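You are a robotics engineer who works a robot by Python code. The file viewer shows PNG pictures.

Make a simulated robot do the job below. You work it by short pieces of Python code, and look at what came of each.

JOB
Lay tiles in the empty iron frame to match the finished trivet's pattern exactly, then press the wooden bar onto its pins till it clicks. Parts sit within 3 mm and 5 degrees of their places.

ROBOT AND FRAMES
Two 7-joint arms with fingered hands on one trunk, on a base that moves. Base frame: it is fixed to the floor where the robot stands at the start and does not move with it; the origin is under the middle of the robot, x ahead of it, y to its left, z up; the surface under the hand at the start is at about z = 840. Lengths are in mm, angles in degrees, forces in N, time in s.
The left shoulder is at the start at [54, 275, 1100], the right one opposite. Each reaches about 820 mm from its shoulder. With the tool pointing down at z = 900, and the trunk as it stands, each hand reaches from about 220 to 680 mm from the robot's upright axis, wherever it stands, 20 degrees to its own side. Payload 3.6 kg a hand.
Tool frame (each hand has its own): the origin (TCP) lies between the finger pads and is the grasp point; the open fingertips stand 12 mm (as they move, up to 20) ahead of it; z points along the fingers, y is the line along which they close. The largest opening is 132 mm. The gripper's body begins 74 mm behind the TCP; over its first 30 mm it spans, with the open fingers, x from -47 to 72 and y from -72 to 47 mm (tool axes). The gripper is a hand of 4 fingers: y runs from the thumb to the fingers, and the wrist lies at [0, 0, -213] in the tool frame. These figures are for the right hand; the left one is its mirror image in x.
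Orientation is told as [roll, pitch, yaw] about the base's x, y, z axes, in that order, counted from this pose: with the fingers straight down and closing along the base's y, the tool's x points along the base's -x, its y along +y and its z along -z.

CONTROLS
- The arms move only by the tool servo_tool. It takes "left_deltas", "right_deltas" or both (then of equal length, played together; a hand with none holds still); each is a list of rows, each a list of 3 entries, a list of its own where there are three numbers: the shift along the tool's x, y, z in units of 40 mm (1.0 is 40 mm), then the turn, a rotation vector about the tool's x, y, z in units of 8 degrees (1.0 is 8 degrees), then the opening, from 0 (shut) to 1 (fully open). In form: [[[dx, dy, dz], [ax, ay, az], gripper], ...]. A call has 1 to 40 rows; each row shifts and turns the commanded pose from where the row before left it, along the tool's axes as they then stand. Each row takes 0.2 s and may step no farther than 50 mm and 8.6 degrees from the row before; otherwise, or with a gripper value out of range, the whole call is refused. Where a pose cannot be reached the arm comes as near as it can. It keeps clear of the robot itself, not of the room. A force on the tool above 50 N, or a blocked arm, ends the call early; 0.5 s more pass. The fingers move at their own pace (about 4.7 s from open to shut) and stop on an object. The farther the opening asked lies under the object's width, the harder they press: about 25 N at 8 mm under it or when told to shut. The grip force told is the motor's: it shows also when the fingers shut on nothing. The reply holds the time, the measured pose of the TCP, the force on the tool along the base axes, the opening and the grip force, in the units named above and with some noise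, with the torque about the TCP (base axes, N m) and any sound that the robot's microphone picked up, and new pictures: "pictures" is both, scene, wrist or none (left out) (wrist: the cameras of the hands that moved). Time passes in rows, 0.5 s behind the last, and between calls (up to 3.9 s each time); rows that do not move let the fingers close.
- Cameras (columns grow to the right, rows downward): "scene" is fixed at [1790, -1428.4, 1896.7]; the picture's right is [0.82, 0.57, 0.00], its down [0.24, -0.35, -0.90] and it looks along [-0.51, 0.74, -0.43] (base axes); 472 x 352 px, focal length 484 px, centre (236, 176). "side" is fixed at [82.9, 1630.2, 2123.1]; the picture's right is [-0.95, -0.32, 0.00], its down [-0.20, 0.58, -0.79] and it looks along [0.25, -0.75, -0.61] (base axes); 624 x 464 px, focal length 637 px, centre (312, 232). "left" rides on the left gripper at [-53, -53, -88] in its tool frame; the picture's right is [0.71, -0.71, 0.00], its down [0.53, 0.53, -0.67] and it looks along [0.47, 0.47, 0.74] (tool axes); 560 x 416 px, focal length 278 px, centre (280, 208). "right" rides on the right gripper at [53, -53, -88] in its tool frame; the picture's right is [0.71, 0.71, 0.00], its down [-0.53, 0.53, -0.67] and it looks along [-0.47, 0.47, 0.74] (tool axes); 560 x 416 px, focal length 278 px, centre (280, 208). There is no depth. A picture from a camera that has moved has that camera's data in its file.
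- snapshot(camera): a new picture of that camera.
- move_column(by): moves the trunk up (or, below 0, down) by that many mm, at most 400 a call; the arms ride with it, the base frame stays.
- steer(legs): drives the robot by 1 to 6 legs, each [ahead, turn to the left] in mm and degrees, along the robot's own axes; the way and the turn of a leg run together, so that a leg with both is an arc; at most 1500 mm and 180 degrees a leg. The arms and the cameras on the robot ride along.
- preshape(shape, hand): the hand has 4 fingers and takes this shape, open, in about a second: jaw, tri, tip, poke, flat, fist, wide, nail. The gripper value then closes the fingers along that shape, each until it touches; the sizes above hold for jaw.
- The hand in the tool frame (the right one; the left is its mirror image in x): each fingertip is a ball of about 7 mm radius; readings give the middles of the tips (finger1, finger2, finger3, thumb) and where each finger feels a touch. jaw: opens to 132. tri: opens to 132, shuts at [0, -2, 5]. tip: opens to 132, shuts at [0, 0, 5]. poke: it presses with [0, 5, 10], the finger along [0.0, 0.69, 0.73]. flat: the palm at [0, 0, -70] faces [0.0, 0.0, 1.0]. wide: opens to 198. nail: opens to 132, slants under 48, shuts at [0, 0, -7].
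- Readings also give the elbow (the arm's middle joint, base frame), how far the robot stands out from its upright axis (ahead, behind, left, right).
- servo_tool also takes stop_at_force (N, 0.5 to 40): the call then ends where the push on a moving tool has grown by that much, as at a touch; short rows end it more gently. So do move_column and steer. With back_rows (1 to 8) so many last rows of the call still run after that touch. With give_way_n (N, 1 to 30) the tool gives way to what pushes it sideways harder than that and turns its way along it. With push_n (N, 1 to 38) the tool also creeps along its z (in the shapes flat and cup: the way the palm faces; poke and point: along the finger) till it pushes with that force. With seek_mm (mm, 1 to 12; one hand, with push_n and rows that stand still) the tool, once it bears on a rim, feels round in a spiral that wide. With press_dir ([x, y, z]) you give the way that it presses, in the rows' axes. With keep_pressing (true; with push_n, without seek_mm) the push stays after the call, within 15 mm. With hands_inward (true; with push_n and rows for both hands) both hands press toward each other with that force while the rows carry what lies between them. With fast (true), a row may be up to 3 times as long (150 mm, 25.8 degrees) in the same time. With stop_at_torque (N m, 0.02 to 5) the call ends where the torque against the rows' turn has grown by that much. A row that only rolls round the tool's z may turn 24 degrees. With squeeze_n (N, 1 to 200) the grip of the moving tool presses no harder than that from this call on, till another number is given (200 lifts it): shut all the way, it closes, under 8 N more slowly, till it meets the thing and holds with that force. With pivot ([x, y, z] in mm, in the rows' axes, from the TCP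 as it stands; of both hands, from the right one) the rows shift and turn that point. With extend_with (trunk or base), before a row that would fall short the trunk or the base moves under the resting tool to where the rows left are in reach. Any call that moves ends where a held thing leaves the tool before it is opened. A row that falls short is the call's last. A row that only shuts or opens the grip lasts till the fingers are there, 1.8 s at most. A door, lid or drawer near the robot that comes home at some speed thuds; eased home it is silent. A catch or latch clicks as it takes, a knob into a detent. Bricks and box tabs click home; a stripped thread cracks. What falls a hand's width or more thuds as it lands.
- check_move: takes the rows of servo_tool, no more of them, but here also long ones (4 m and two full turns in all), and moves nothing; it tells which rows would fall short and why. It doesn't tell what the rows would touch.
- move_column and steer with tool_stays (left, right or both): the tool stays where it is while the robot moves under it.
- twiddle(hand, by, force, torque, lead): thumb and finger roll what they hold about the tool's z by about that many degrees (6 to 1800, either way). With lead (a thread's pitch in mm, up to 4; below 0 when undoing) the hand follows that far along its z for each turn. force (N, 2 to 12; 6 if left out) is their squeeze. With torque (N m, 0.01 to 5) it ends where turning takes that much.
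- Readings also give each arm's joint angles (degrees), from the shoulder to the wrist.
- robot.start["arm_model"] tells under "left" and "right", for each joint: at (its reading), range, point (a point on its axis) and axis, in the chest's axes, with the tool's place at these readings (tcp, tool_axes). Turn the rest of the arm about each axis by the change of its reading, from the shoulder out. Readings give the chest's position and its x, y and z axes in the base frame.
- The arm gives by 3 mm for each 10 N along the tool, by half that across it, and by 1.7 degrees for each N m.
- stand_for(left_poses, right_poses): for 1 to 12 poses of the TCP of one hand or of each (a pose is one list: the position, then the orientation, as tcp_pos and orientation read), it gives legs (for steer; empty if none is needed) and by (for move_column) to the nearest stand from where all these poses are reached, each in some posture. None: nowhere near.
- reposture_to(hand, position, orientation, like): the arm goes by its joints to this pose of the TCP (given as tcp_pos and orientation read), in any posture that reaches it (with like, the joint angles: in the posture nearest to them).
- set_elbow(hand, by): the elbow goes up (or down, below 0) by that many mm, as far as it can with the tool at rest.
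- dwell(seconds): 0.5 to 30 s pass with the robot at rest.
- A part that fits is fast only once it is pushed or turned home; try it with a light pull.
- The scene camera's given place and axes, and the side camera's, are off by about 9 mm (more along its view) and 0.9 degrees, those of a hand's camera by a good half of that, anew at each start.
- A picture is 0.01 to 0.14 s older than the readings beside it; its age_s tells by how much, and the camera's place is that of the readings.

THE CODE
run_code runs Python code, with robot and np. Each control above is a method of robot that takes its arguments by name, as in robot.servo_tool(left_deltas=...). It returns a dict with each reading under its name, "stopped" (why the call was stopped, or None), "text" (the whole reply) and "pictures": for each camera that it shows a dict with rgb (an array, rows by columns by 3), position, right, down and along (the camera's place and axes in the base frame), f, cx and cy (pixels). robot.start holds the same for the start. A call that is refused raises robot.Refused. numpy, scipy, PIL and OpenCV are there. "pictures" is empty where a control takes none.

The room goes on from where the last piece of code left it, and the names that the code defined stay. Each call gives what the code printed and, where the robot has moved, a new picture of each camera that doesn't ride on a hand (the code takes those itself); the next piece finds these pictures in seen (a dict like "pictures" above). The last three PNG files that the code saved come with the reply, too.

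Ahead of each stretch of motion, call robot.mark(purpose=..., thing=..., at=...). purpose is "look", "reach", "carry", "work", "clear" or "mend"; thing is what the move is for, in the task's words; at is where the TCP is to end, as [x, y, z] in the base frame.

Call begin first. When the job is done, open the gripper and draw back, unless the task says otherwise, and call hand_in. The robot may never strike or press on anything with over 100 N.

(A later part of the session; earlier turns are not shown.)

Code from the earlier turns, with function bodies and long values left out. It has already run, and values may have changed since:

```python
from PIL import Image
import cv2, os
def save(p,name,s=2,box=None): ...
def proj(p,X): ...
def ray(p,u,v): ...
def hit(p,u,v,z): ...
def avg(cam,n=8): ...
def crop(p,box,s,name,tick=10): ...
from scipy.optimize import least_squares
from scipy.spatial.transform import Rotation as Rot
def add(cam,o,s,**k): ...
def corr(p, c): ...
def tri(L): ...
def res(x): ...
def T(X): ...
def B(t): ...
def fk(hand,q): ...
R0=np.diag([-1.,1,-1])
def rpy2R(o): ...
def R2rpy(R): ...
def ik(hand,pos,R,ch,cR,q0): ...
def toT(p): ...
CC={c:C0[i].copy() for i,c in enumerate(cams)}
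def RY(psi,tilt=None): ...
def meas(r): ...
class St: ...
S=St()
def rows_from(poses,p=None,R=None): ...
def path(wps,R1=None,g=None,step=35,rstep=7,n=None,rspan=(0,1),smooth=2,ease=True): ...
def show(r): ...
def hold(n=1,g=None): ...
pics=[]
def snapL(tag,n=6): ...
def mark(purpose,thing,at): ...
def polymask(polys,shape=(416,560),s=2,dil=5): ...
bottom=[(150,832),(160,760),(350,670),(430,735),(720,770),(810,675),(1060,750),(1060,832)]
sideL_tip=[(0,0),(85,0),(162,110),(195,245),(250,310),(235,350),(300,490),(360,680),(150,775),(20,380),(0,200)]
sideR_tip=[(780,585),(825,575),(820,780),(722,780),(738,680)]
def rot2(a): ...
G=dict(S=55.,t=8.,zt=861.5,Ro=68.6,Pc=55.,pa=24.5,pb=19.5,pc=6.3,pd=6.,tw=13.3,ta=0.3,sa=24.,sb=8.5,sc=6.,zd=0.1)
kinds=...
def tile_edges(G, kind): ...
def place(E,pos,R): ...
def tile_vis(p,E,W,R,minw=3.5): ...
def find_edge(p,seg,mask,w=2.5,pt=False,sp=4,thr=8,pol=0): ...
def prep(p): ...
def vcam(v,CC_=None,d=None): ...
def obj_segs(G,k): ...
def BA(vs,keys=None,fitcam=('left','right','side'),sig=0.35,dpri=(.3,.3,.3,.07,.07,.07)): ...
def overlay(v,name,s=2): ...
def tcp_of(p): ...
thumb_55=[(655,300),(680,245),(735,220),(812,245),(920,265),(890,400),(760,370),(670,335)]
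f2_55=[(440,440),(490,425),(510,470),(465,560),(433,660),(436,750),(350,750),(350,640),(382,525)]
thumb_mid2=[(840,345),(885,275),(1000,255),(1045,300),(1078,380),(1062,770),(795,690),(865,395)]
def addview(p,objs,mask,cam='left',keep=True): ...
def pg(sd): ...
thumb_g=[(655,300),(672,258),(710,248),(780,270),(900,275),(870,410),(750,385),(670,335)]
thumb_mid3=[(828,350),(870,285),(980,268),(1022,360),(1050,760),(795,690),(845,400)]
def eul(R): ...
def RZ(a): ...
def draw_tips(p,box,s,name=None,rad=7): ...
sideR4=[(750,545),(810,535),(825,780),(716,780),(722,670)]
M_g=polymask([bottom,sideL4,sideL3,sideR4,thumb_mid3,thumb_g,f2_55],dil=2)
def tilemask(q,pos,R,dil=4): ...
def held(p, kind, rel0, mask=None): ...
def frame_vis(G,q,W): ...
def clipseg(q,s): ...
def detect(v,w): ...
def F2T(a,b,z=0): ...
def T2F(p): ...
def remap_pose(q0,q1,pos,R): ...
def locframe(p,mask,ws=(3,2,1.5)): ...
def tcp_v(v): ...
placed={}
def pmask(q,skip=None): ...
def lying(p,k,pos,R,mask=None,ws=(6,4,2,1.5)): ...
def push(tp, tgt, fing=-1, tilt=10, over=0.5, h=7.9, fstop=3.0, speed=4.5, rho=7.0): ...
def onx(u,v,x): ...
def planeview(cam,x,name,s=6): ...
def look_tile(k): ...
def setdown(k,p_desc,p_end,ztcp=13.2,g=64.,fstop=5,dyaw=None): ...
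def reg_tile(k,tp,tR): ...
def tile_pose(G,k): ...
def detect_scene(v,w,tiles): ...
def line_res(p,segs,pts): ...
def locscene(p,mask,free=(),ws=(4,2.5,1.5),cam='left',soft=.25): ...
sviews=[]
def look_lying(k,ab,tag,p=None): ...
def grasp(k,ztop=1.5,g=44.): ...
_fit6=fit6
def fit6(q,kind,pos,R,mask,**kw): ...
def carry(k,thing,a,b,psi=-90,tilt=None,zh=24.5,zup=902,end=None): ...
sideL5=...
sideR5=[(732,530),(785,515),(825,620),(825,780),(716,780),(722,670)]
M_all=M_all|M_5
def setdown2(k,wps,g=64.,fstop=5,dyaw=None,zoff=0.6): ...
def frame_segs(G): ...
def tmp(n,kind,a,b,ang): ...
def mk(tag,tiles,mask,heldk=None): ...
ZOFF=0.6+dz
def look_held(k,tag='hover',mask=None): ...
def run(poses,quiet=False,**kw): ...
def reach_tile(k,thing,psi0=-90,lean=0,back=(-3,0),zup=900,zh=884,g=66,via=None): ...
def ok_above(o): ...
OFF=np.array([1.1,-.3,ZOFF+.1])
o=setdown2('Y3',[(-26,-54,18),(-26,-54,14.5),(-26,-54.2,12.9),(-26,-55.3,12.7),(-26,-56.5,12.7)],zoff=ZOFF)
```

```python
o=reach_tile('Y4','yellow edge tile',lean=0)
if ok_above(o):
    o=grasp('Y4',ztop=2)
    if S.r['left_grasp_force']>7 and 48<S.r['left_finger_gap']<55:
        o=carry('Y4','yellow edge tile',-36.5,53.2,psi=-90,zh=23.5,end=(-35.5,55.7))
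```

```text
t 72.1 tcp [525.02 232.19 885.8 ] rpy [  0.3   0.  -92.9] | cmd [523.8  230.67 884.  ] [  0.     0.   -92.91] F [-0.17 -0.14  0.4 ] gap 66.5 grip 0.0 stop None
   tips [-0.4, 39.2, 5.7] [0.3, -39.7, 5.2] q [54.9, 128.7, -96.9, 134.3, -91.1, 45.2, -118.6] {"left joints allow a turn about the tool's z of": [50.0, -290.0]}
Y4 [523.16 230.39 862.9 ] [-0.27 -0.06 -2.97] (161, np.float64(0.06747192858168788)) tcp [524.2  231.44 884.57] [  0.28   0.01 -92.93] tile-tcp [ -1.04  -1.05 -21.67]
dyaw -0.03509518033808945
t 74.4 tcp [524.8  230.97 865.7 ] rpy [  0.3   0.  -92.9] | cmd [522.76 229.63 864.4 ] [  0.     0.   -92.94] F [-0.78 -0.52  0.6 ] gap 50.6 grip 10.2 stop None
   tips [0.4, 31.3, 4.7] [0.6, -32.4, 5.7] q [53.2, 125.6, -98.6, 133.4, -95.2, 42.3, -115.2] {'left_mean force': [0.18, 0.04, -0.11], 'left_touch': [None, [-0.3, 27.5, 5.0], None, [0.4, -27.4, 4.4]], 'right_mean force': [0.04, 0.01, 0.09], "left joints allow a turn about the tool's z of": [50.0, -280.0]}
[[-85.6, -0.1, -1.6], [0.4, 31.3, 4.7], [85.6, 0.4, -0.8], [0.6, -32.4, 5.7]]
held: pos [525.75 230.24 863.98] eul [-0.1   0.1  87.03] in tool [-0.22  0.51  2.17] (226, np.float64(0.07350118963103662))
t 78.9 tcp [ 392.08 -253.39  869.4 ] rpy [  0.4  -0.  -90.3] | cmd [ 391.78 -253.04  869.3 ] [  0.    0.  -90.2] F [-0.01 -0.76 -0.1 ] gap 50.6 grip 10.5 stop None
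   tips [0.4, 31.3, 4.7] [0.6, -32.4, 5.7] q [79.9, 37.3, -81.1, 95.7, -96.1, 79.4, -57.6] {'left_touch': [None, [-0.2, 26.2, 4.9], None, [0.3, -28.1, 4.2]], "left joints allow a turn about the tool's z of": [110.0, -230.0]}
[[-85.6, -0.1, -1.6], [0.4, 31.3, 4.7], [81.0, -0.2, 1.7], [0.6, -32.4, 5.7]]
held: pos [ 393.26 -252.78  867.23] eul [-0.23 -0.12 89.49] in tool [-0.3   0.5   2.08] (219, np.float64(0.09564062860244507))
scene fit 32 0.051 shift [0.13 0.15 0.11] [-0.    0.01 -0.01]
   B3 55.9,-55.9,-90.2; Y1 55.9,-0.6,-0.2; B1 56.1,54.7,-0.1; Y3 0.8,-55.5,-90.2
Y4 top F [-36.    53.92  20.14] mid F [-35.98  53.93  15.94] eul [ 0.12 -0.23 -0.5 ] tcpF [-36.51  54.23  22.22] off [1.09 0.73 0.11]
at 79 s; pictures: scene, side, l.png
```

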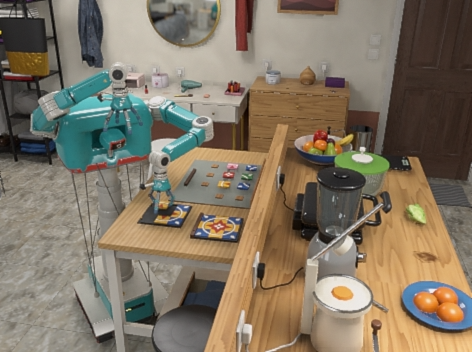

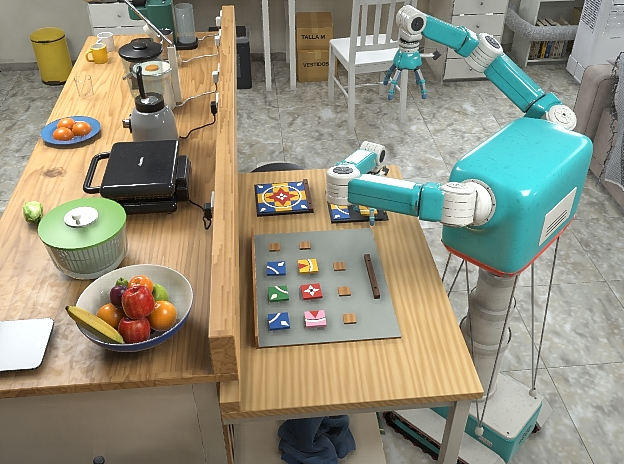

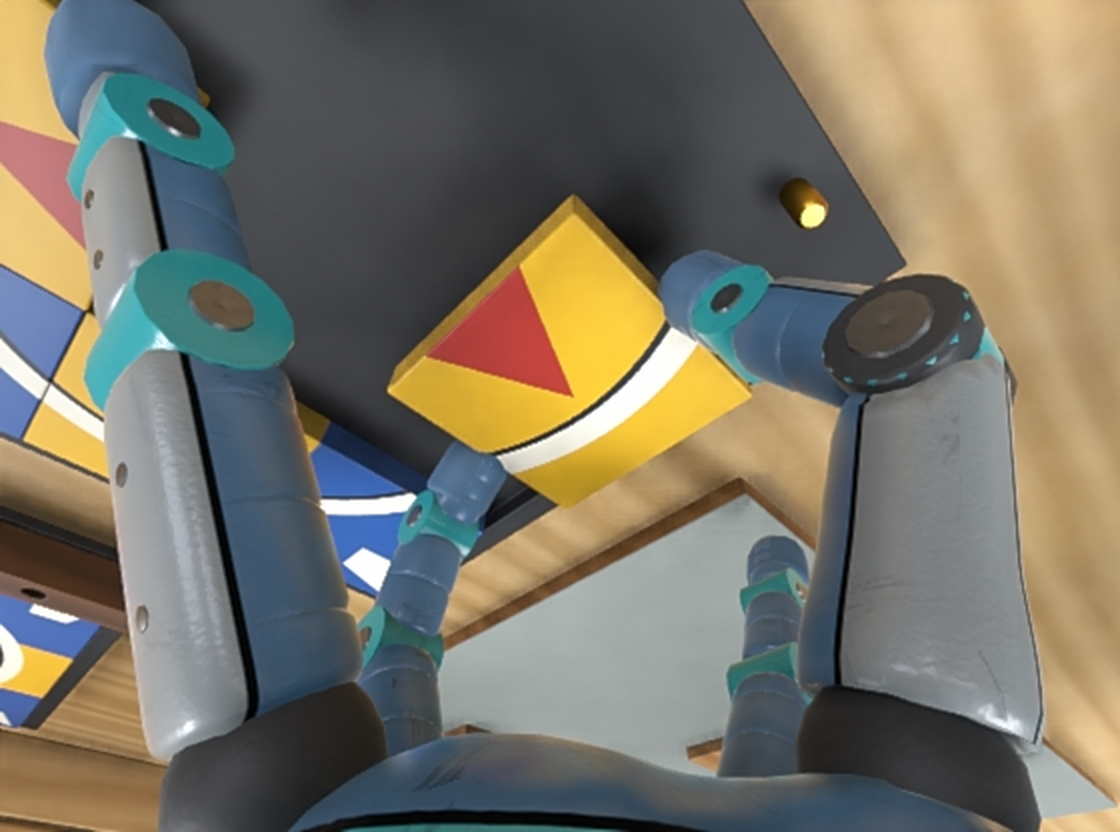

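```python
f2_g=[(432,470),(455,440),(505,455),(505,490),(478,540),(447,590),(444,660),(440,750),(385,750),(358,640),(395,540),(400,505)]
M_3=polymask([bottom,[(42,30),(60,0),(165,0),(200,80),(238,150),(243,262),(297,320),(282,370),(325,500),(365,685),(150,760),(105,415),(83,385),(95,330),(68,180)],sideR4,thumb_mid3,thumb_g,f2_g],dil=2)
M_5=polymask([bottom,sideL5,sideR5,sideR4,thumb_mid3,thumb_g,f2_g],dil=2)
def look_held(k,tag='hover',mask=None,p=None):
    p=snapL(tag+k) if p is None else p; save(p,'l.png'); q=corr(prep(p),CC['left'])
    if mask is None: x=S.r['left_fingertips'][0][0]; mask=M_5 if x>-76.5 else (M_3|M_g if x>-87 else M_all)
    hp,hR=held(p,kinds[k][0],S.rel0,mask); v=locscene(p,mask|tilemask(q,hp,hR),soft=.15); hp,hR=remap_pose(q,vcam(v),hp,hR); sviews.append(v)
    a,R=tcp_v(v); S.off=a-S.p; e=eul(hR); e=eul(hR@RZ(-90*np.round(e[2]/90)))
    S.mid=hp-hR[:,2]*4.2; S.yaw=e[2]-G['Fa']; S.v=v
    print(k,'top F',T2F(hp),'mid F',T2F(S.mid),'eul',e,'tcpF',T2F(a),'off',S.off)
    return hp,hR
look_held('Y4',mask=M_3,p=pics[-1])
o=setdown2('Y4',[(-36,53.4,18),(-36,53.4,15),(-36,53.6,13.1),(-36,55,12.9),(-36,56.5,12.9)],zoff=ZOFF-.4)
if o is not None:
    f=T2F(o[0]); print(f)
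    if abs(f[1]-55.8)<1.0:
        S.off=np.array([0.9,0.2,ZOFF]); mark('work','yellow edge tile',F2T(5,56,866))
        r=push(o[0],F2T(1.1,56.6),over=0.3,rho=6.5,h=8.3)
        tp,tR=look_lying('Y4',(1,55.7),'push')
```

```text
held: pos [ 393.26 -252.78  867.23] eul [-0.23 -0.12 89.49] in tool [-0.3   0.5   2.08] (223, np.float64(0.09590668708135074))
scene fit 66 0.065 shift [0.13 0.08 0.21] [0.02 0.04 0.02]
   B3 55.9,-55.9,-90.2; Y1 56.0,-0.6,-0.2; B1 56.1,54.7,-0.1; Y3 0.8,-55.5,-90.2
Y4 top F [-36.07  53.88  20.22] mid F [-36.06  53.89  16.02] eul [ 0.13 -0.18 -0.5 ] tcpF [-36.57  54.18  22.29] off [1.03 0.68 0.19]
t 81.4 tcp [ 393.09 -249.46  860.2 ] rpy [  0.2  -0.1 -89.8] | cmd [ 391.84 -250.43  859.2 ] [  0.     0.   -89.75] F [ 0.29 -0.57  0.3 ] gap 63.4 grip 0.0 stop None
   tips [-0.4, 38.1, 4.7] [0.1, -39.1, 4.9] q [78.9, 37.1, -81.6, 95.6, -97.1, 78.6, -57.1] {'left_mean force': [-0.09, 0.15, -0.11], 'right_mean force': [-0.18, -0.03, -0.07], "left joints allow a turn about the tool's z of": [110.0, -230.0]}
[[-90.5, 0.4, -4.7], [-0.4, 38.1, 4.7], [95.8, 0.0, -8.0], [0.1, -39.1, 4.9]]
Y4 free fit F [-35.88  55.71   7.38] [-0.14  0.05 90.06] (218, np.float64(0.07629379452414965))
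scene fit 197 0.069 shift [-0.18  0.09  1.  ] [0.01 0.06 0.03]
   B3 55.9,-55.9,-90.2; Y1 56.1,-0.5,-0.1; B1 56.0,54.8,-0.1; Y3 0.8,-55.5,-90.2; Y4 -36.1,55.9,90.2
tcpF [-36.49  56.    12.32] off [ 1.06 -0.11  0.31]
[-36.12  55.95   8.31]
t 84.5 tcp [ 434.21 -248.21  866.7 ] rpy [ 10.   -0.1 -89.8] | cmd [ 433.48 -250.16  865.89] [ 10.     0.   -89.75] F [-0.89 -0.04  0.5 ] gap 64.6 grip 0.1 stop None
   tips [-0.4, 38.1, 4.7] [0.1, -39.1, 4.9] q [81.9, 38.1, -85.1, 95.6, -102.7, 81.2, -55.9] {'left_touch': [None, None, None, [-0.6, -34.1, 6.1]], "left joints allow a turn about the tool's z of": [110.0, -240.0]}
Y4 free fit F [ 1.88 55.51  8.06] [ 0.1   0.15 89.66] (212, np.float64(0.08245135544665258))
scene fit 224 0.089 shift [-1.41 -0.73  0.42] [-0.09  0.04 -0.06]
   B3 55.9,-55.9,-90.2; Y1 56.3,-0.5,0.1; B1 56.0,54.8,-0.1; Y3 0.8,-55.5,-90.2; Y4 0.6,55.2,89.9
tcpF [ 4.63 56.71 19.35] off [0.54 0.29 0.65]
at 85 s; pictures: scene, side, l.png
```

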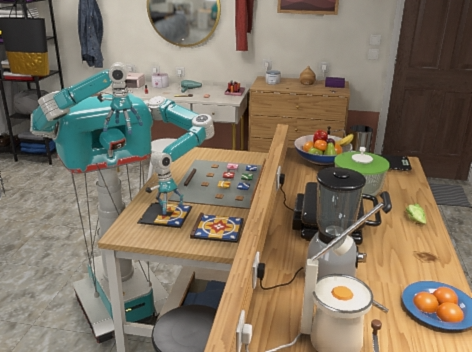

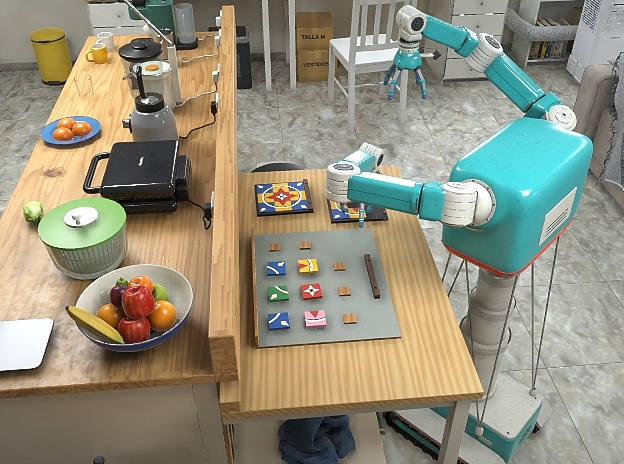

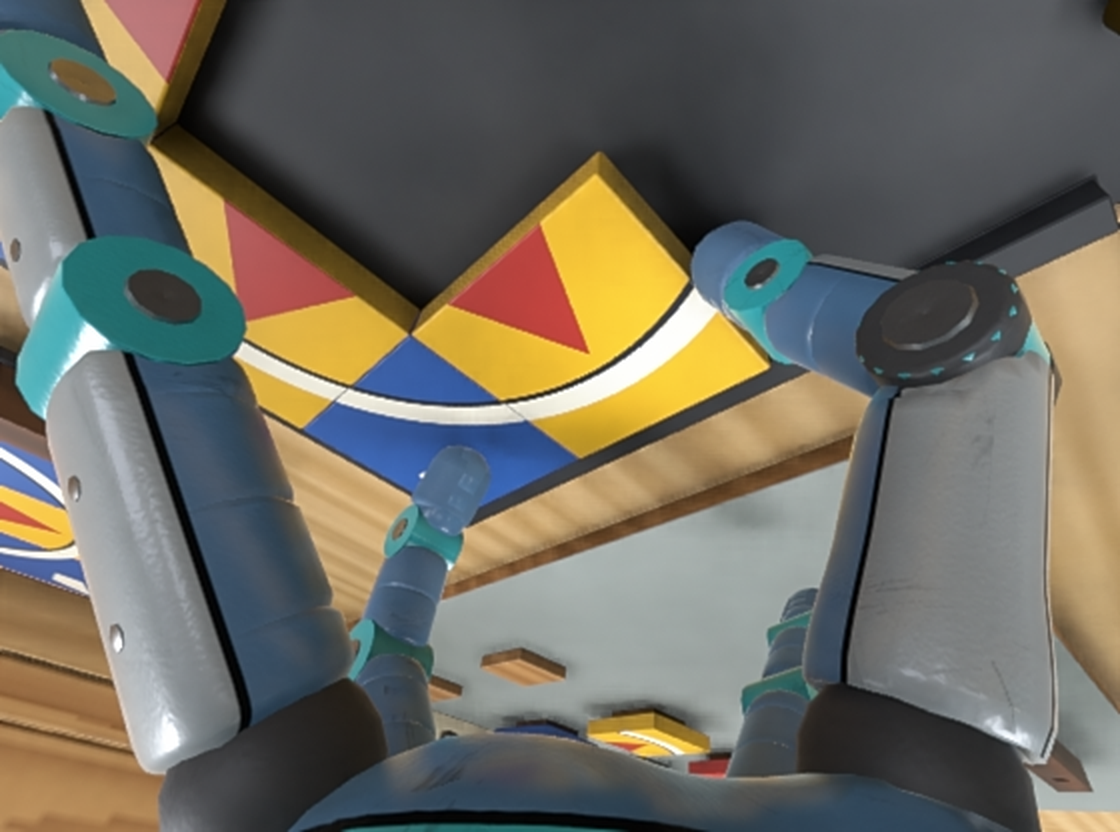

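```python
M_t=polymask([bottom,sideL_tip,sideR_tip,thumb_mid2,[(688,260),(715,222),(760,220),(812,250),(915,265),(885,400),(770,365),(700,305)],[(415,480),(445,443),(490,460),(488,500),(462,550),(436,660),(432,750),(352,750),(350,640),(380,525)]],dil=2)
v=locscene(pics[-1],M_t,soft=1); overlay(v,'a.png')
mark('reach','red centre tile',tile_pose(G,'red')[0]+[0,0,2])
r=run(path([S.p+[-3,0,22],S.p+[20,45,42]],RY(-89,[0,-3,0]),step=30))
r=robot.preshape(shape='jaw',hand='left'); S.r=r; S.g=132.
o=reach_tile('red','red centre tile',lean=0,zup=905,zh=886); print(S.r['left_fingertips'])
```

```text
scene fit 298 0.083 shift [-0.93 -0.69  0.5 ] [-0.06  0.05 -0.09]
   B3 55.9,-55.9,-90.2; Y1 56.7,-0.3,0.2; B1 56.3,54.9,0.2; Y3 1.1,-56.1,-90.1; Y4 1.1,55.2,89.9
t 85.8 tcp [ 454.61 -204.53  911.  ] rpy [  3.2  -0.1 -88.8] | cmd [ 453.48 -205.16  907.89] [  3.    -0.05 -89.  ] F [ 0.13  0.05 -0.6 ] gap 62.7 grip 0.1 stop None
   tips [-0.4, 38.1, 4.7] [0.1, -37.5, 5.3] q [81.3, 50.7, -79.9, 104.2, -94.2, 81.5, -60.4] {"left joints allow a turn about the tool's z of": [110.0, -230.0]}
t 89.7 tcp [619.96 123.63 888.9 ] rpy [  0.2  -0.2 -85.9] | cmd [619.12 120.35 886.  ] [  0.     0.   -85.93] F [ 0.38  0.6  -0.5 ] gap 66.2 grip 0.1 stop None
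   tips [-0.4, 39.6, 4.6] [0.3, -38.6, 5.4] q [58.5, 106.6, -82.8, 114.4, -84.1, 59.7, -107.9] {"left joints allow a turn about the tool's z of": [60.0, -280.0]}
red [619.33 119.66 864.4 ] [-0.05  0.08  3.99] (161, np.float64(0.10287531815352757)) tcp [620.13 122.69 889.06] [  0.24  -0.17 -85.95] tile-tcp [ -0.81  -3.02 -24.66]
dyaw -0.05919864341356629
[[-38.7, 0.1, 4.8], [-0.4, 39.6, 4.6], [38.6, -0.3, 5.3], [0.3, -38.6, 5.4]]
at 90 s; pictures: scene, side, a.png, l.png
```

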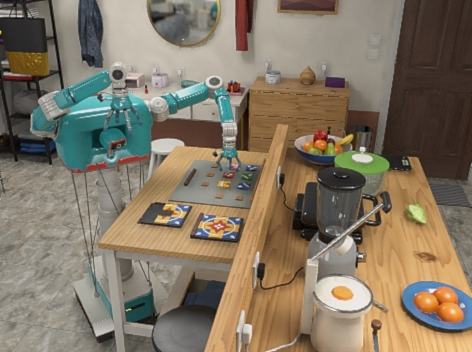

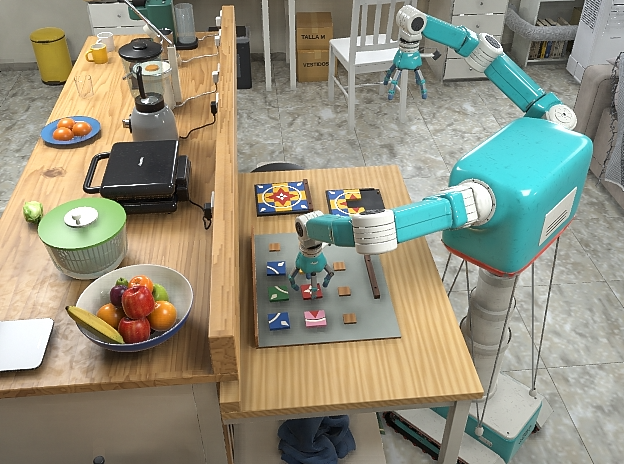

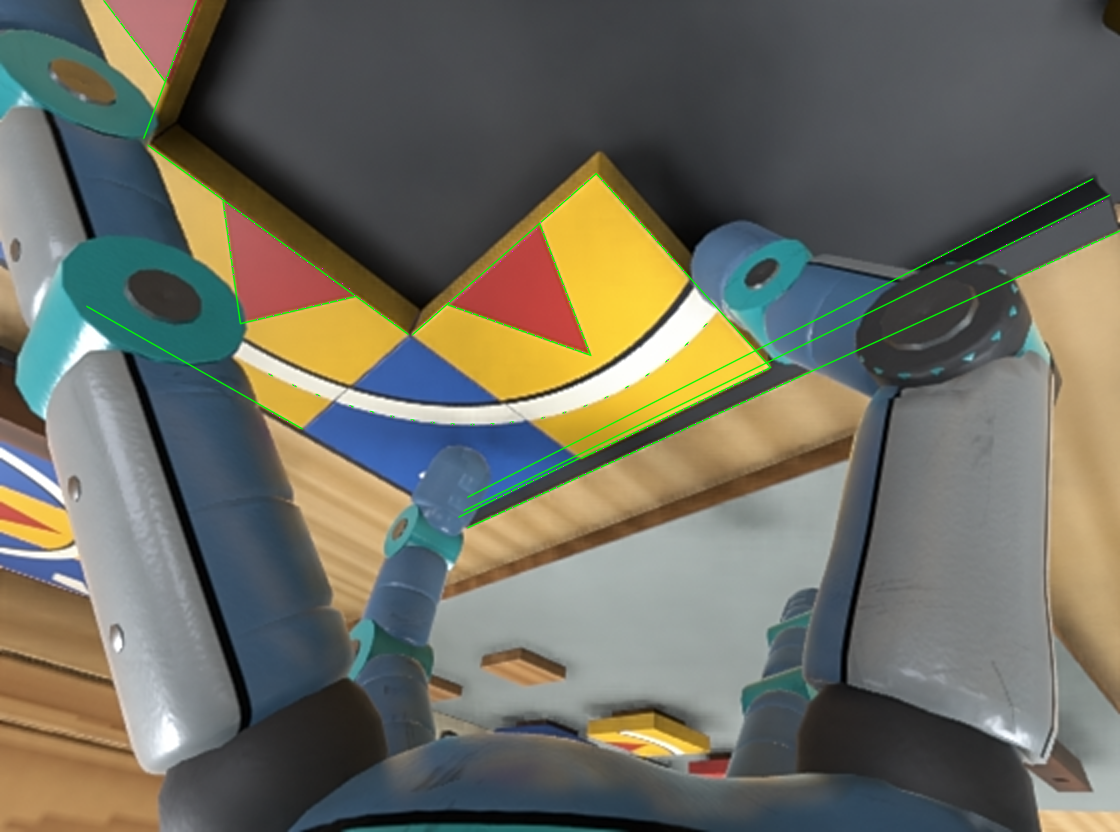

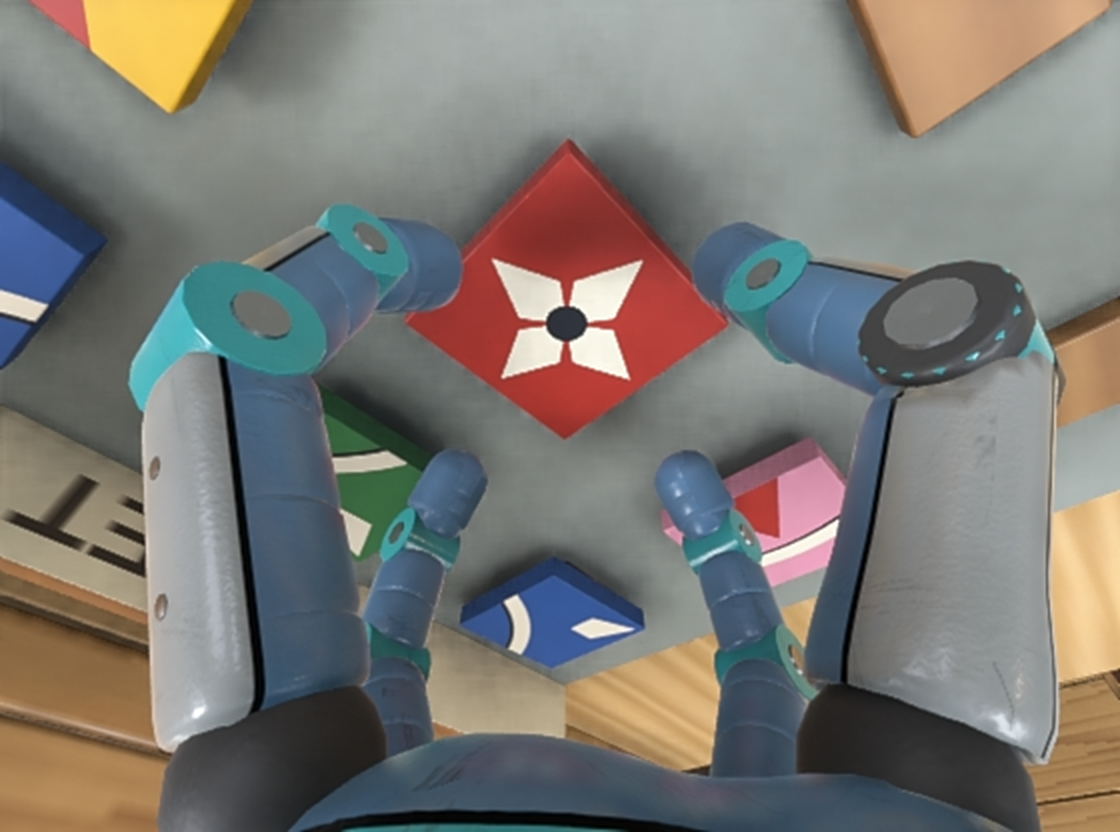

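```python
S.p=S.p+[0.2,1.7,2.0]
f1_j=[(128,380),(180,275),(240,258),(315,225),(340,200),(450,225),(495,290),(470,335),(385,365),(350,400),(378,690),(160,755)]
f3_j=[(635,450),(680,430),(725,460),(765,545),(815,680),(800,780),(710,780),(705,650),(650,510)]
M_j=polymask([bottom,f1_j,f3_j,thumb_mid2,thumb_mid3,thumb_g,thumb_55,f2_55],dil=2)
M_tip=M_all; M_all=M_j
o=grasp('red',ztop=2); print(S.r['left_touch'])
def carry(k,thing,a,b,psi=-90,tilt=None,zh=24.5,zup=902,end=None,mask=None):
    e=F2T(a,b,G['Fzf']+zh)-OFF; mark('carry',thing,F2T(*(end or (a,b)),G['Fzf']+13))
    ps=path([[S.p[0],S.p[1],zup],[e[0],e[1],zup],e],RY(psi+G['Fa']-.05,tilt),g=44,step=36,rspan=(.08,.92)); ps+=[ps[-1]]
    c=robot.check_move(left_deltas=rows_from(ps))['text']
    if 'every row' not in c: print(c); return None
    r=run(ps); print(r['left_fingertips']); return look_held(k,mask=mask)
OFF=np.array([1.1,0,0.6])
if S.r['left_grasp_force']>6 and 48<S.r['left_finger_gap']<56:
    o=carry('red','red centre tile',-63,0,psi=-85,zh=23.5,end=(-38,0),mask=M_j)
```

```text
t 91.8 tcp [618.64 119.72 864.7 ] rpy [  0.2  -0.2 -85.9] | cmd [618.52 119.02 865.2 ] [  0.     0.   -85.99] F [ 0.08  0.18 -0.3 ] gap 51.6 grip 9.5 stop None
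   tips [0.2, 32.1, 4.7] [0.1, -31.0, 5.7] q [56.5, 103.8, -83.8, 113.3, -86.6, 57.1, -106.2] {'left_mean force': [0.19, -0.04, 0.04], 'left_touch': [[-28.4, -0.3, 3.6], [-0.4, 28.2, 5.0], [27.1, -0.3, 5.6], [0.1, -27.2, 5.0]], 'right_mean force': [-0.29, -0.12, -0.05], "left joints allow a turn about the tool's z of": [60.0, -270.0]}
[[-32.4, 0.4, 3.1], [0.2, 32.1, 4.7], [32.1, -0.5, 5.2], [0.1, -31.0, 5.7]]
held: pos [619.78 119.95 864.5 ] eul [-0.1   0.07  4.09] in tool [1.2  1.42 1.05] (186, np.float64(0.10874821878455511))
[[-28.4, -0.3, 3.6], [-0.4, 28.2, 5.0], [27.1, -0.3, 5.6], [0.1, -27.2, 5.0]]
t 96.4 tcp [ 365.3  -307.14  868.7 ] rpy [  0.2   0.1 -85.4] | cmd [ 365.23 -306.52  870.09] [  0.    0.  -85.1] F [-0.01  1.21 -1.3 ] gap 51.6 grip 10.1 stop None
   tips [0.2, 32.1, 4.7] [0.1, -31.0, 5.7] q [82.1, 25.9, -81.1, 81.7, -95.0, 79.7, -55.3] {'left_touch': [[-27.2, 0.5, 4.1], [-1.1, 28.1, 4.7], [27.0, 0.1, 5.2], [0.1, -27.0, 5.0]], "left joints allow a turn about the tool's z of": [110.0, -230.0]}
[[-32.4, 0.4, 3.1], [0.2, 32.1, 4.7], [32.1, -0.5, 5.2], [0.1, -31.0, 5.7]]
held: pos [ 365.98 -306.42  866.64] eul [ 0.01 -0.1   4.62] in tool [1.13 1.35 0.89] (192, np.float64(0.19015315336668193))
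scene fit 219 0.106 shift [ 1.15 -0.51  0.35] [ 0.08  0.12 -0.03]
   B3 56.0,-56.0,-90.1; Y1 56.7,-0.3,0.2; B1 56.4,54.9,0.2; Y3 0.9,-55.8,-90.1; Y4 1.1,55.1,90.0
red top F [-62.46  -0.36  19.7 ] mid F [-62.46  -0.36  15.5 ] eul [-0.    0.    4.72] tcpF [-63.71  -1.6   20.59] off [ 0.39 -1.6  -2.31]
at 96 s; pictures: scene, side, l.png
```

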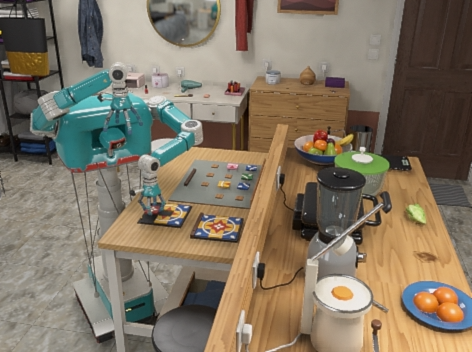

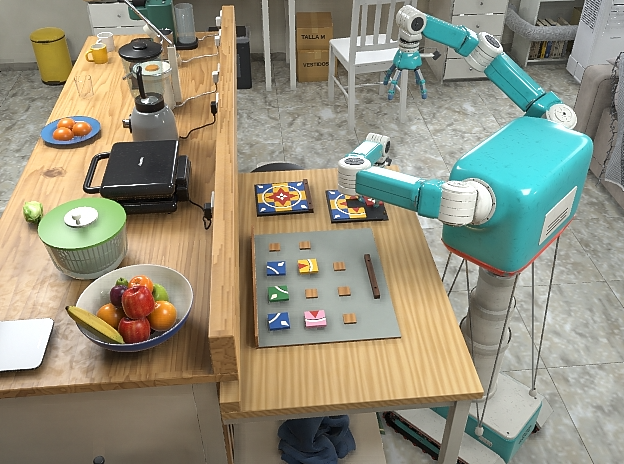

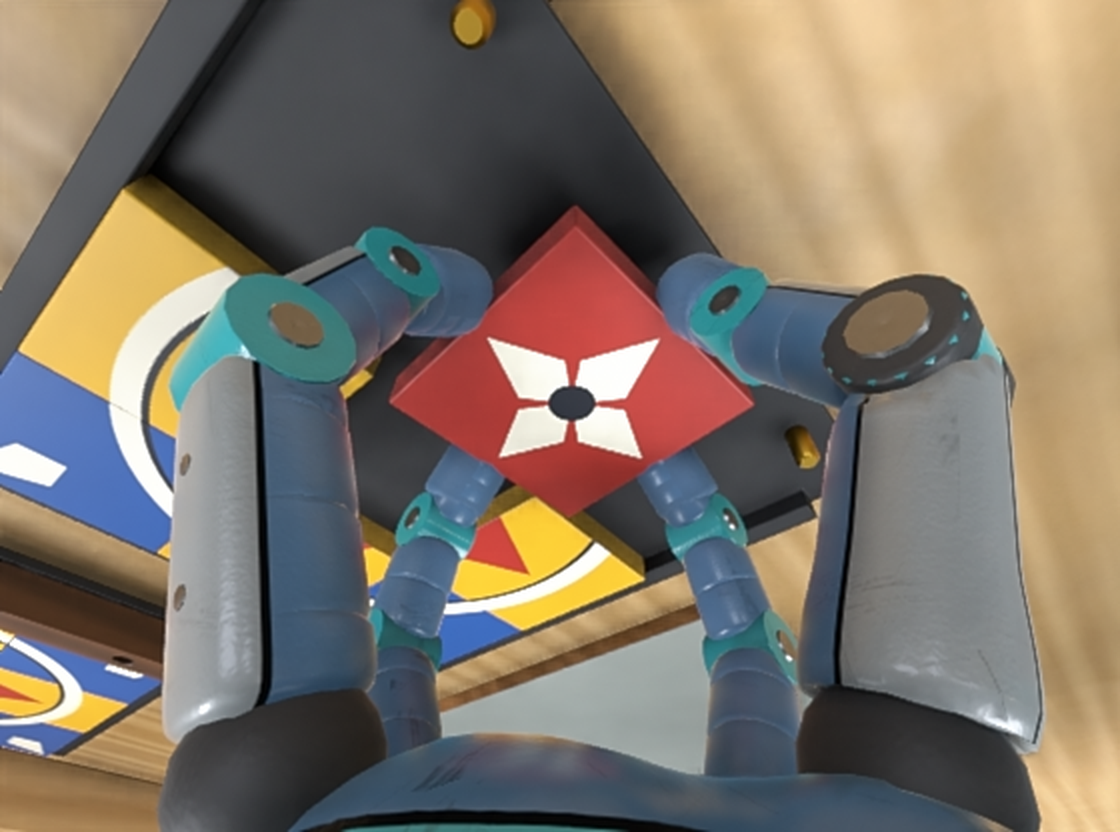

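```python
S.p=S.p-[0.2,1.7,2.0]
def insert(k,wps,zoff,g=64.,fstop=4):
    # wps: tile centre (a,b), tcp height, tile yaw
    arm=S.p-S.mid; ps=[]; a0=tcp_v(S.v)[0]; lever=a0-S.mid
    for a,b,z,y in wps:
        D=RZ(y-S.yaw); x=F2T(a,b)+D@lever+(S.p-a0); x[2]=G['Fzf']+z-zoff; ps.append((x,D@S.R,S.g))
    ps+=[ps[-1],(ps[-1][0],ps[-1][1],g)]
    r=run(ps,stop_at_force=fstop); print(r['left_fingertips'])
    if r['stopped']:
        S.p=meas(r)[0]-np.array([0.5,0,.5]); look_held(k,'stopped',mask=M_all); return None
    return look_lying(k,wps[-1][:2],'rel')
o=insert('red',[(-61,-1,17,4.7),(-58.5,-1.5,14,4.7),(-56.5,-1.7,13.3,4.7),(-54.8,-1.9,13.3,4.7),(-54,-3.2,13.3,4.7),(-53,-2.7,13.3,3.6),(-51.6,-2.0,13.3,2.4),(-50,-1.4,13.3,1.2),(-47,-.6,13.3,0),(-42.5,-.4,13.1,0),(-38.5,-.4,12.8,0)],zoff=0.3)
```

```text
t 98.8 tcp [ 374.31 -307.57  861.6 ] rpy [ -0.2   0.2 -89.2] | cmd [ 384.89 -308.17  859.99] [  0.     0.   -89.88] F [-1.26  0.13 -0.4 ] gap 51.7 grip 9.6 stop stopped in row 10 (left hand): the force on the tool changed by as much as was asked; the commanded pose now lies on the row's line, as far along as the tool got
   tips [-0.4, 32.4, 4.3] [0.0, -31.8, 4.9] q [81.4, 26.2, -81.4, 80.1, -94.9, 79.0, -61.0] {'left_touch': [[-28.4, -0.4, 4.0], [0.0, 28.4, 5.0], [27.7, 0.0, 4.5], [-0.2, -27.5, 5.3]], "left joints allow a turn about the tool's z of": [110.0, -250.0], 'stopped in row 10 (left hand)': "the force on the tool changed by as much as was asked; the commanded pose now lies on the row's line, as far along as the tool got"}
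[[-32.4, 0.4, 3.1], [-0.4, 32.4, 4.3], [32.1, -0.5, 5.2], [0.0, -31.8, 4.9]]
held: pos [ 371.43 -311.12  862.96] eul [ 0.39 -0.07  1.45] in tool [-2.35 -2.27 -2.82] (114, np.float64(0.10452348528894964))
scene fit 229 0.095 shift [1.46 0.32 1.1 ] [ 0.11  0.08 -0.01]
   B3 56.1,-55.9,-90.1; Y1 56.7,-0.3,0.2; B1 56.3,54.9,0.2; Y3 0.9,-55.8,-90.1; Y4 1.0,55.1,90.0
red top F [-56.67  -4.29  16.73] mid F [-56.67  -4.27  12.53] eul [0.34 0.05 1.51] tcpF [-54.45  -1.89  13.91] off [ 1.06 -0.85  0.  ]
at 99 s; pictures: scene, side, l.png
```

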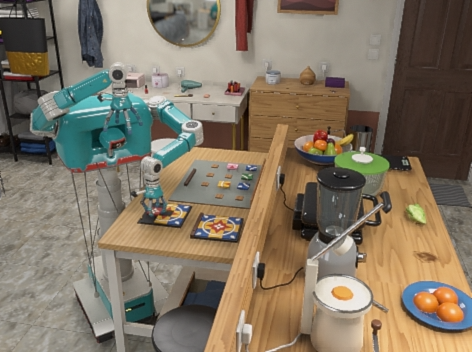

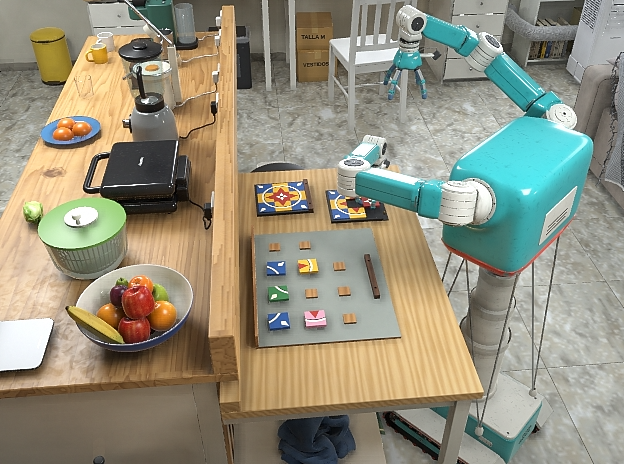

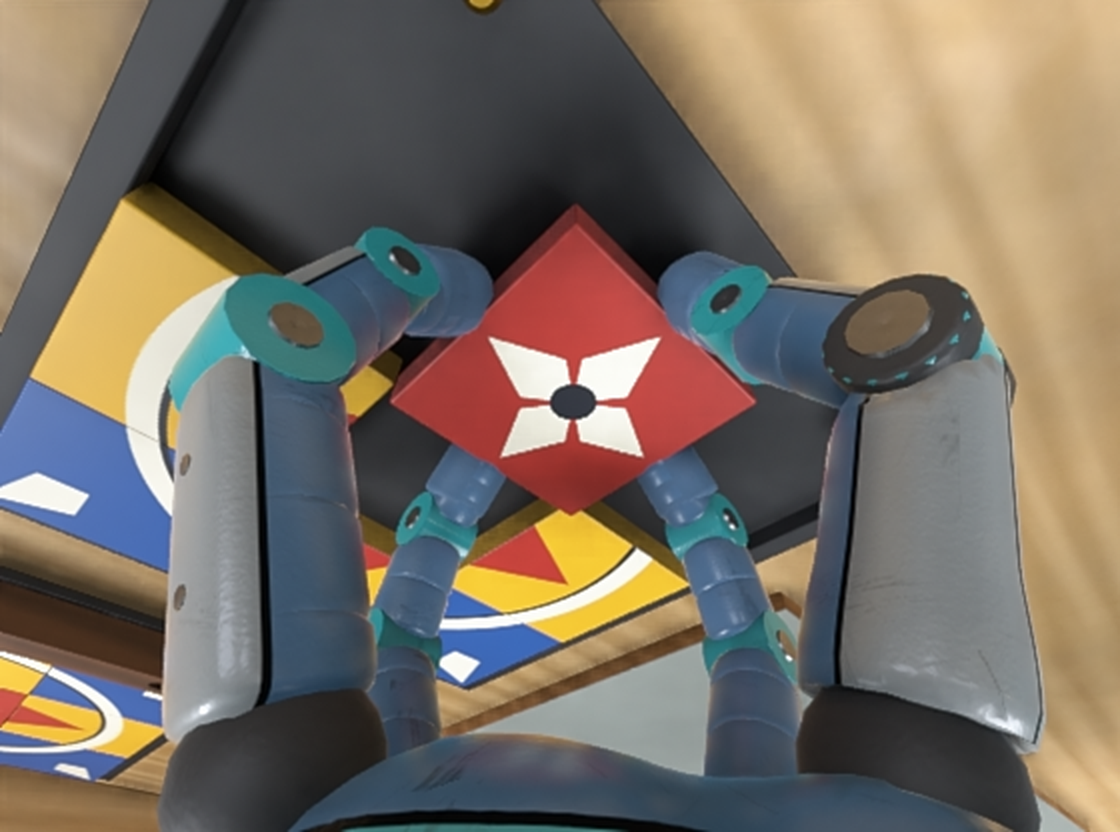

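```python
f1_j=[(165,385),(222,290),(250,272),(290,272),(355,242),(375,225),(470,252),(495,285),(480,330),(400,342),(348,395),(378,690),(160,745)]
f3_j=[(637,475),(690,443),(750,530),(812,680),(800,780),(705,780),(700,650),(665,535)]
thumb_j=[(657,295),(675,260),(710,250),(772,270),(880,280),(850,402),(745,385),(680,340)]
thumb_m=[(820,350),(850,295),(930,270),(985,305),(1015,385),(1045,755),(797,690),(838,400)]
M_j2=polymask([bottom,f1_j,f3_j,thumb_j,thumb_m,f2_g],dil=2)
def corners(pos,R,z=0): h=G['S']/2; return np.array([T2F(pos+R@np.array([a,b,z])) for a,b in[(h,-h),(h,h),(-h,h),(-h,-h)]])
for p in pics[-2:]:
    q=corr(prep(p),CC['left']); a,R=tcp_of(p)
    o=_fit6(q,'R',a+R@np.array([1.2,1.0,1.0]),R@R0@RZ(90),M_j2,ws=(3,2,1.5)); print('in tool',R.T@(o[0]-a),eul(o[1]),o[2:])
    v=locscene(p,M_j2|tilemask(q,*o[:2],dil=3),soft=.5); hp,hR=remap_pose(q,vcam(v),*o[:2]); print(T2F(hp),eul(hR)); print(corners(hp,hR,-4))
    for k in('Y3','Y4'): print(k,corners(*placed[k])[:,:2].round(2).tolist())
overlay(v,'a.png'); im=crop(p,(160,150,350,300),6,None,tick=0)
for (pos,R,col) in [(hp,hR,(0,255,0)),(*placed['Y3'],(0,255,255)),(*placed['Y4'],(0,255,255))]:
    for s_ in place(tile_edges(G,'R')[:8],pos,R):
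        a_,b_=((proj(vcam(v),s_)-[160,150])*6).astype(int); cv2.line(im,tuple(map(int,a_)),tuple(map(int,b_)),col,1)
Image.fromarray(im).save('b.png'); print(S.r['left_wrist_torque'])
```

```text
in tool [1.13 1.34 0.88] [-0.03 -0.15  4.58] (205, np.float64(0.19206425668535665))
scene fit 235 0.101 shift [ 0.97 -0.49  0.38] [ 0.07  0.11 -0.08]
   B3 56.2,-55.9,-90.2; Y1 56.2,-0.3,0.3; B1 56.4,55.0,0.1; Y3 0.9,-55.7,-90.1; Y4 0.9,55.2,90.1
[-62.63  -0.34  19.74] [-0.07 -0.08  4.7 ]
[[-33.   -25.42  15.81]
 [-37.55  29.28  15.75]
 [-92.25  24.73  15.67]
 [-87.7  -29.97  15.73]]
Y3 [[-26.62, -83.14], [28.27, -83.2], [28.33, -28.31], [-26.56, -28.25]]
Y4 [[28.26, 82.72], [-26.63, 82.58], [-26.5, 27.7], [28.39, 27.83]]
in tool [1.08 0.87 0.79] [-0.04 -0.12  1.21] (207, np.float64(0.1886933419492005))
scene fit 256 0.085 shift [1.39 0.29 1.08] [ 0.1   0.08 -0.03]
   B3 56.2,-55.9,-90.3; Y1 55.9,-0.3,0.3; B1 56.2,54.9,0.0; Y3 0.8,-55.8,-90.0; Y4 0.9,55.1,90.2
[-53.66  -0.8   13.12] [-0.08 -0.02  1.29]
[[-25.58 -27.6    9.16]
 [-26.87  27.27   9.09]
 [-81.74  25.98   9.07]
 [-80.45 -28.89   9.14]]
Y3 [[-26.62, -83.21], [28.27, -83.25], [28.3, -28.36], [-26.59, -28.33]]
Y4 [[28.24, 82.61], [-26.65, 82.46], [-26.5, 27.57], [28.39, 27.72]]
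[-0.02, 0.04, 0.06]
at 99 s; pictures: a.png, b.png
```

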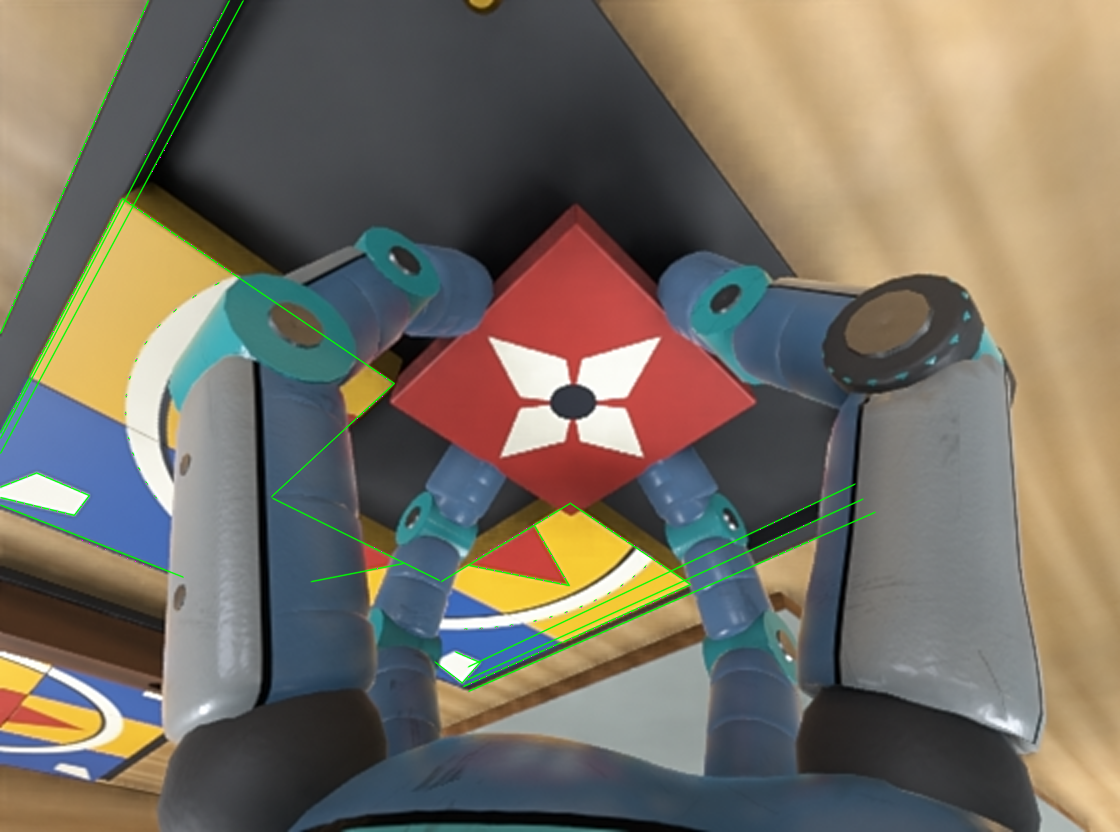

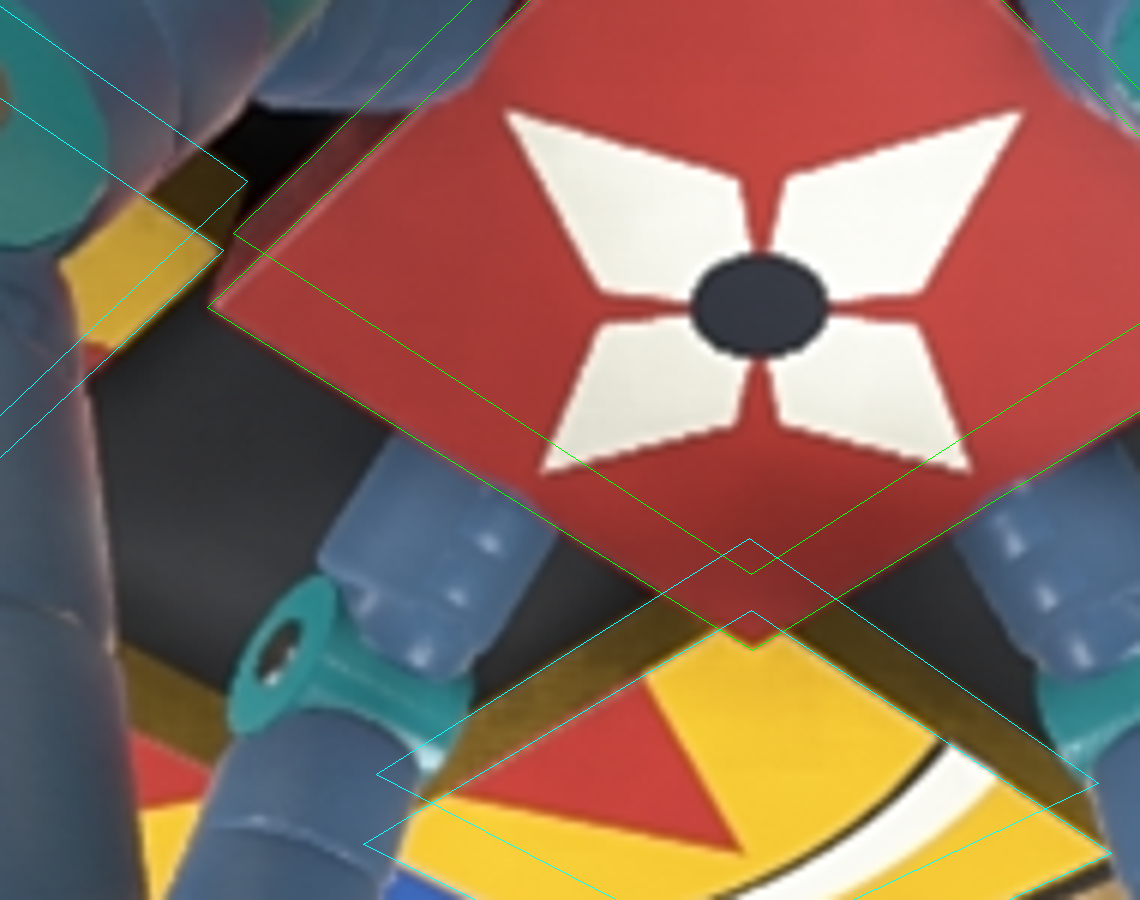

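```python
def held(p,kind,rel0,mask=None):
    q=corr(prep(p),CC['left']); a,R=tcp_of(p); best=None
    for t0 in [(.7,.7,1.5),(0,0,2.5),(1.2,1.2,.8)]:
      for tl_ in (0,4,-4):
        o=_fit6(q,kind,a+R@np.array(t0),R@Rot.from_euler('y',tl_,degrees=True).as_matrix()@R0@RZ(rel0),M_g if mask is None else mask,ws=(4,2.5,1.5))
        if o and (best is None or o[2]/(1+2*o[3])>best[2]/(1+2*best[3])): best=o
    o=best; print('held: pos',o[0],'eul',eul(o[1]),'in tool',R.T@(o[0]-a),o[2:])
    return o[0],o[1]
# refine the star's outline from the close picture
E=tile_edges(G,'R'); W=place(E,*o[:2]); m=np.array([(j,*x) for j in tile_vis(q,E,W,o[1]) for x in find_edge(q,W[j],M_j2,2,sp=3)])
def f(x):
    g=dict(G,sa=x[6],sc=x[7]); return line_res(q,place(tile_edges(g,'R'),o[0]+x[:3],Rot.from_rotvec(np.radians(x[3:6])).as_matrix()@o[1])[m[:,0].astype(int)],m[:,1:3])-G['biasleft']*m[:,3]
s=least_squares(f,np.r_[np.zeros(6),G['sa'],G['sc']],loss='cauchy',f_scale=.3); print(s.x,np.median(abs(s.fun))); G['sa'],G['sc']=s.x[6:]
S.p=tcp_v(v)[0]-[.5,0,.3]; p0=S.p.copy(); R1=RZ(-.3)@S.R; R2=RZ(-.6)@S.R
ps=[(p0+[-.4,-1.1,-.4],S.R,44),(p0+[-.4,-1.1,-.7],S.R,44),(p0+[1,-1.1,-.8],S.R,44),(p0+[3,-.9,-.8],R1,44),(p0+[6,-.4,-.8],R2,44),(p0+[10.5,-.1,-.8],R2,44),(p0+[15,0,-1],R2,44),(p0+[15,0,-1],R2,44),(p0+[15,0,-1],R2,64)]
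r=run(ps,stop_at_force=4); print(r['left_fingertips'])
if r['stopped']:
    S.p=meas(r)[0]-np.array([0.5,0,.5]); look_held('red','stopped',mask=M_j2)
else: tp,tR=look_lying('red',(-38.5,-.6),'rel')
```

```text
[-0.04 -0.01 -0.    0.06 -0.14 -0.03 23.33  6.78] 0.1414383259578571
t 100.5 tcp [ 374.37 -307.7   861.2 ] rpy [ -0.1   0.1 -90. ] | cmd [ 384.82 -308.53  860.  ] [  0.     0.   -90.48] F [-3.12 -0.35 -1.4 ] gap 52.0 grip 9.4 stop stopped in row 6 (left hand): the force on the tool changed by as much as was asked; the commanded pose now lies on the row's line, as far along as the tool got
   tips [-0.5, 31.6, 4.7] [0.0, -31.8, 4.9] q [81.4, 26.2, -81.4, 80.0, -94.9, 78.9, -62.0] {'left_touch': [[-28.2, 0.0, 3.6], [-0.4, 26.7, 4.0], [27.3, -0.7, 4.9], [-0.3, -27.3, 4.7]], "left joints allow a turn about the tool's z of": [110.0, -250.0], 'stopped in row 6 (left hand)': "the force on the tool changed by as much as was asked; the commanded pose now lies on the row's line, as far along as the tool got"}
[[-32.4, 0.4, 3.1], [-0.5, 31.6, 4.7], [32.1, -0.5, 5.2], [0.0, -31.8, 4.9]]
held: pos [ 374.77 -306.83  860.35] eul [-0.03 -0.36  0.59] in tool [1.08 0.6  0.74] (205, np.float64(0.13228847747074896))
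scene fit 276 0.107 shift [ 0.82 -0.62 -0.25] [ 0.04  0.08 -0.05]
   B3 56.3,-55.9,-90.3; Y1 55.8,-0.3,0.3; B1 56.2,54.8,0.0; Y3 0.9,-55.9,-89.9; Y4 0.8,54.9,90.3
red top F [-53.9   -0.87  12.84] mid F [-53.88  -0.87   8.64] eul [-0.04 -0.31  0.68] tcpF [-54.49  -1.95  13.59] off [ 0.97 -0.77  0.08]
at 100 s; pictures: scene, side, l.png
```

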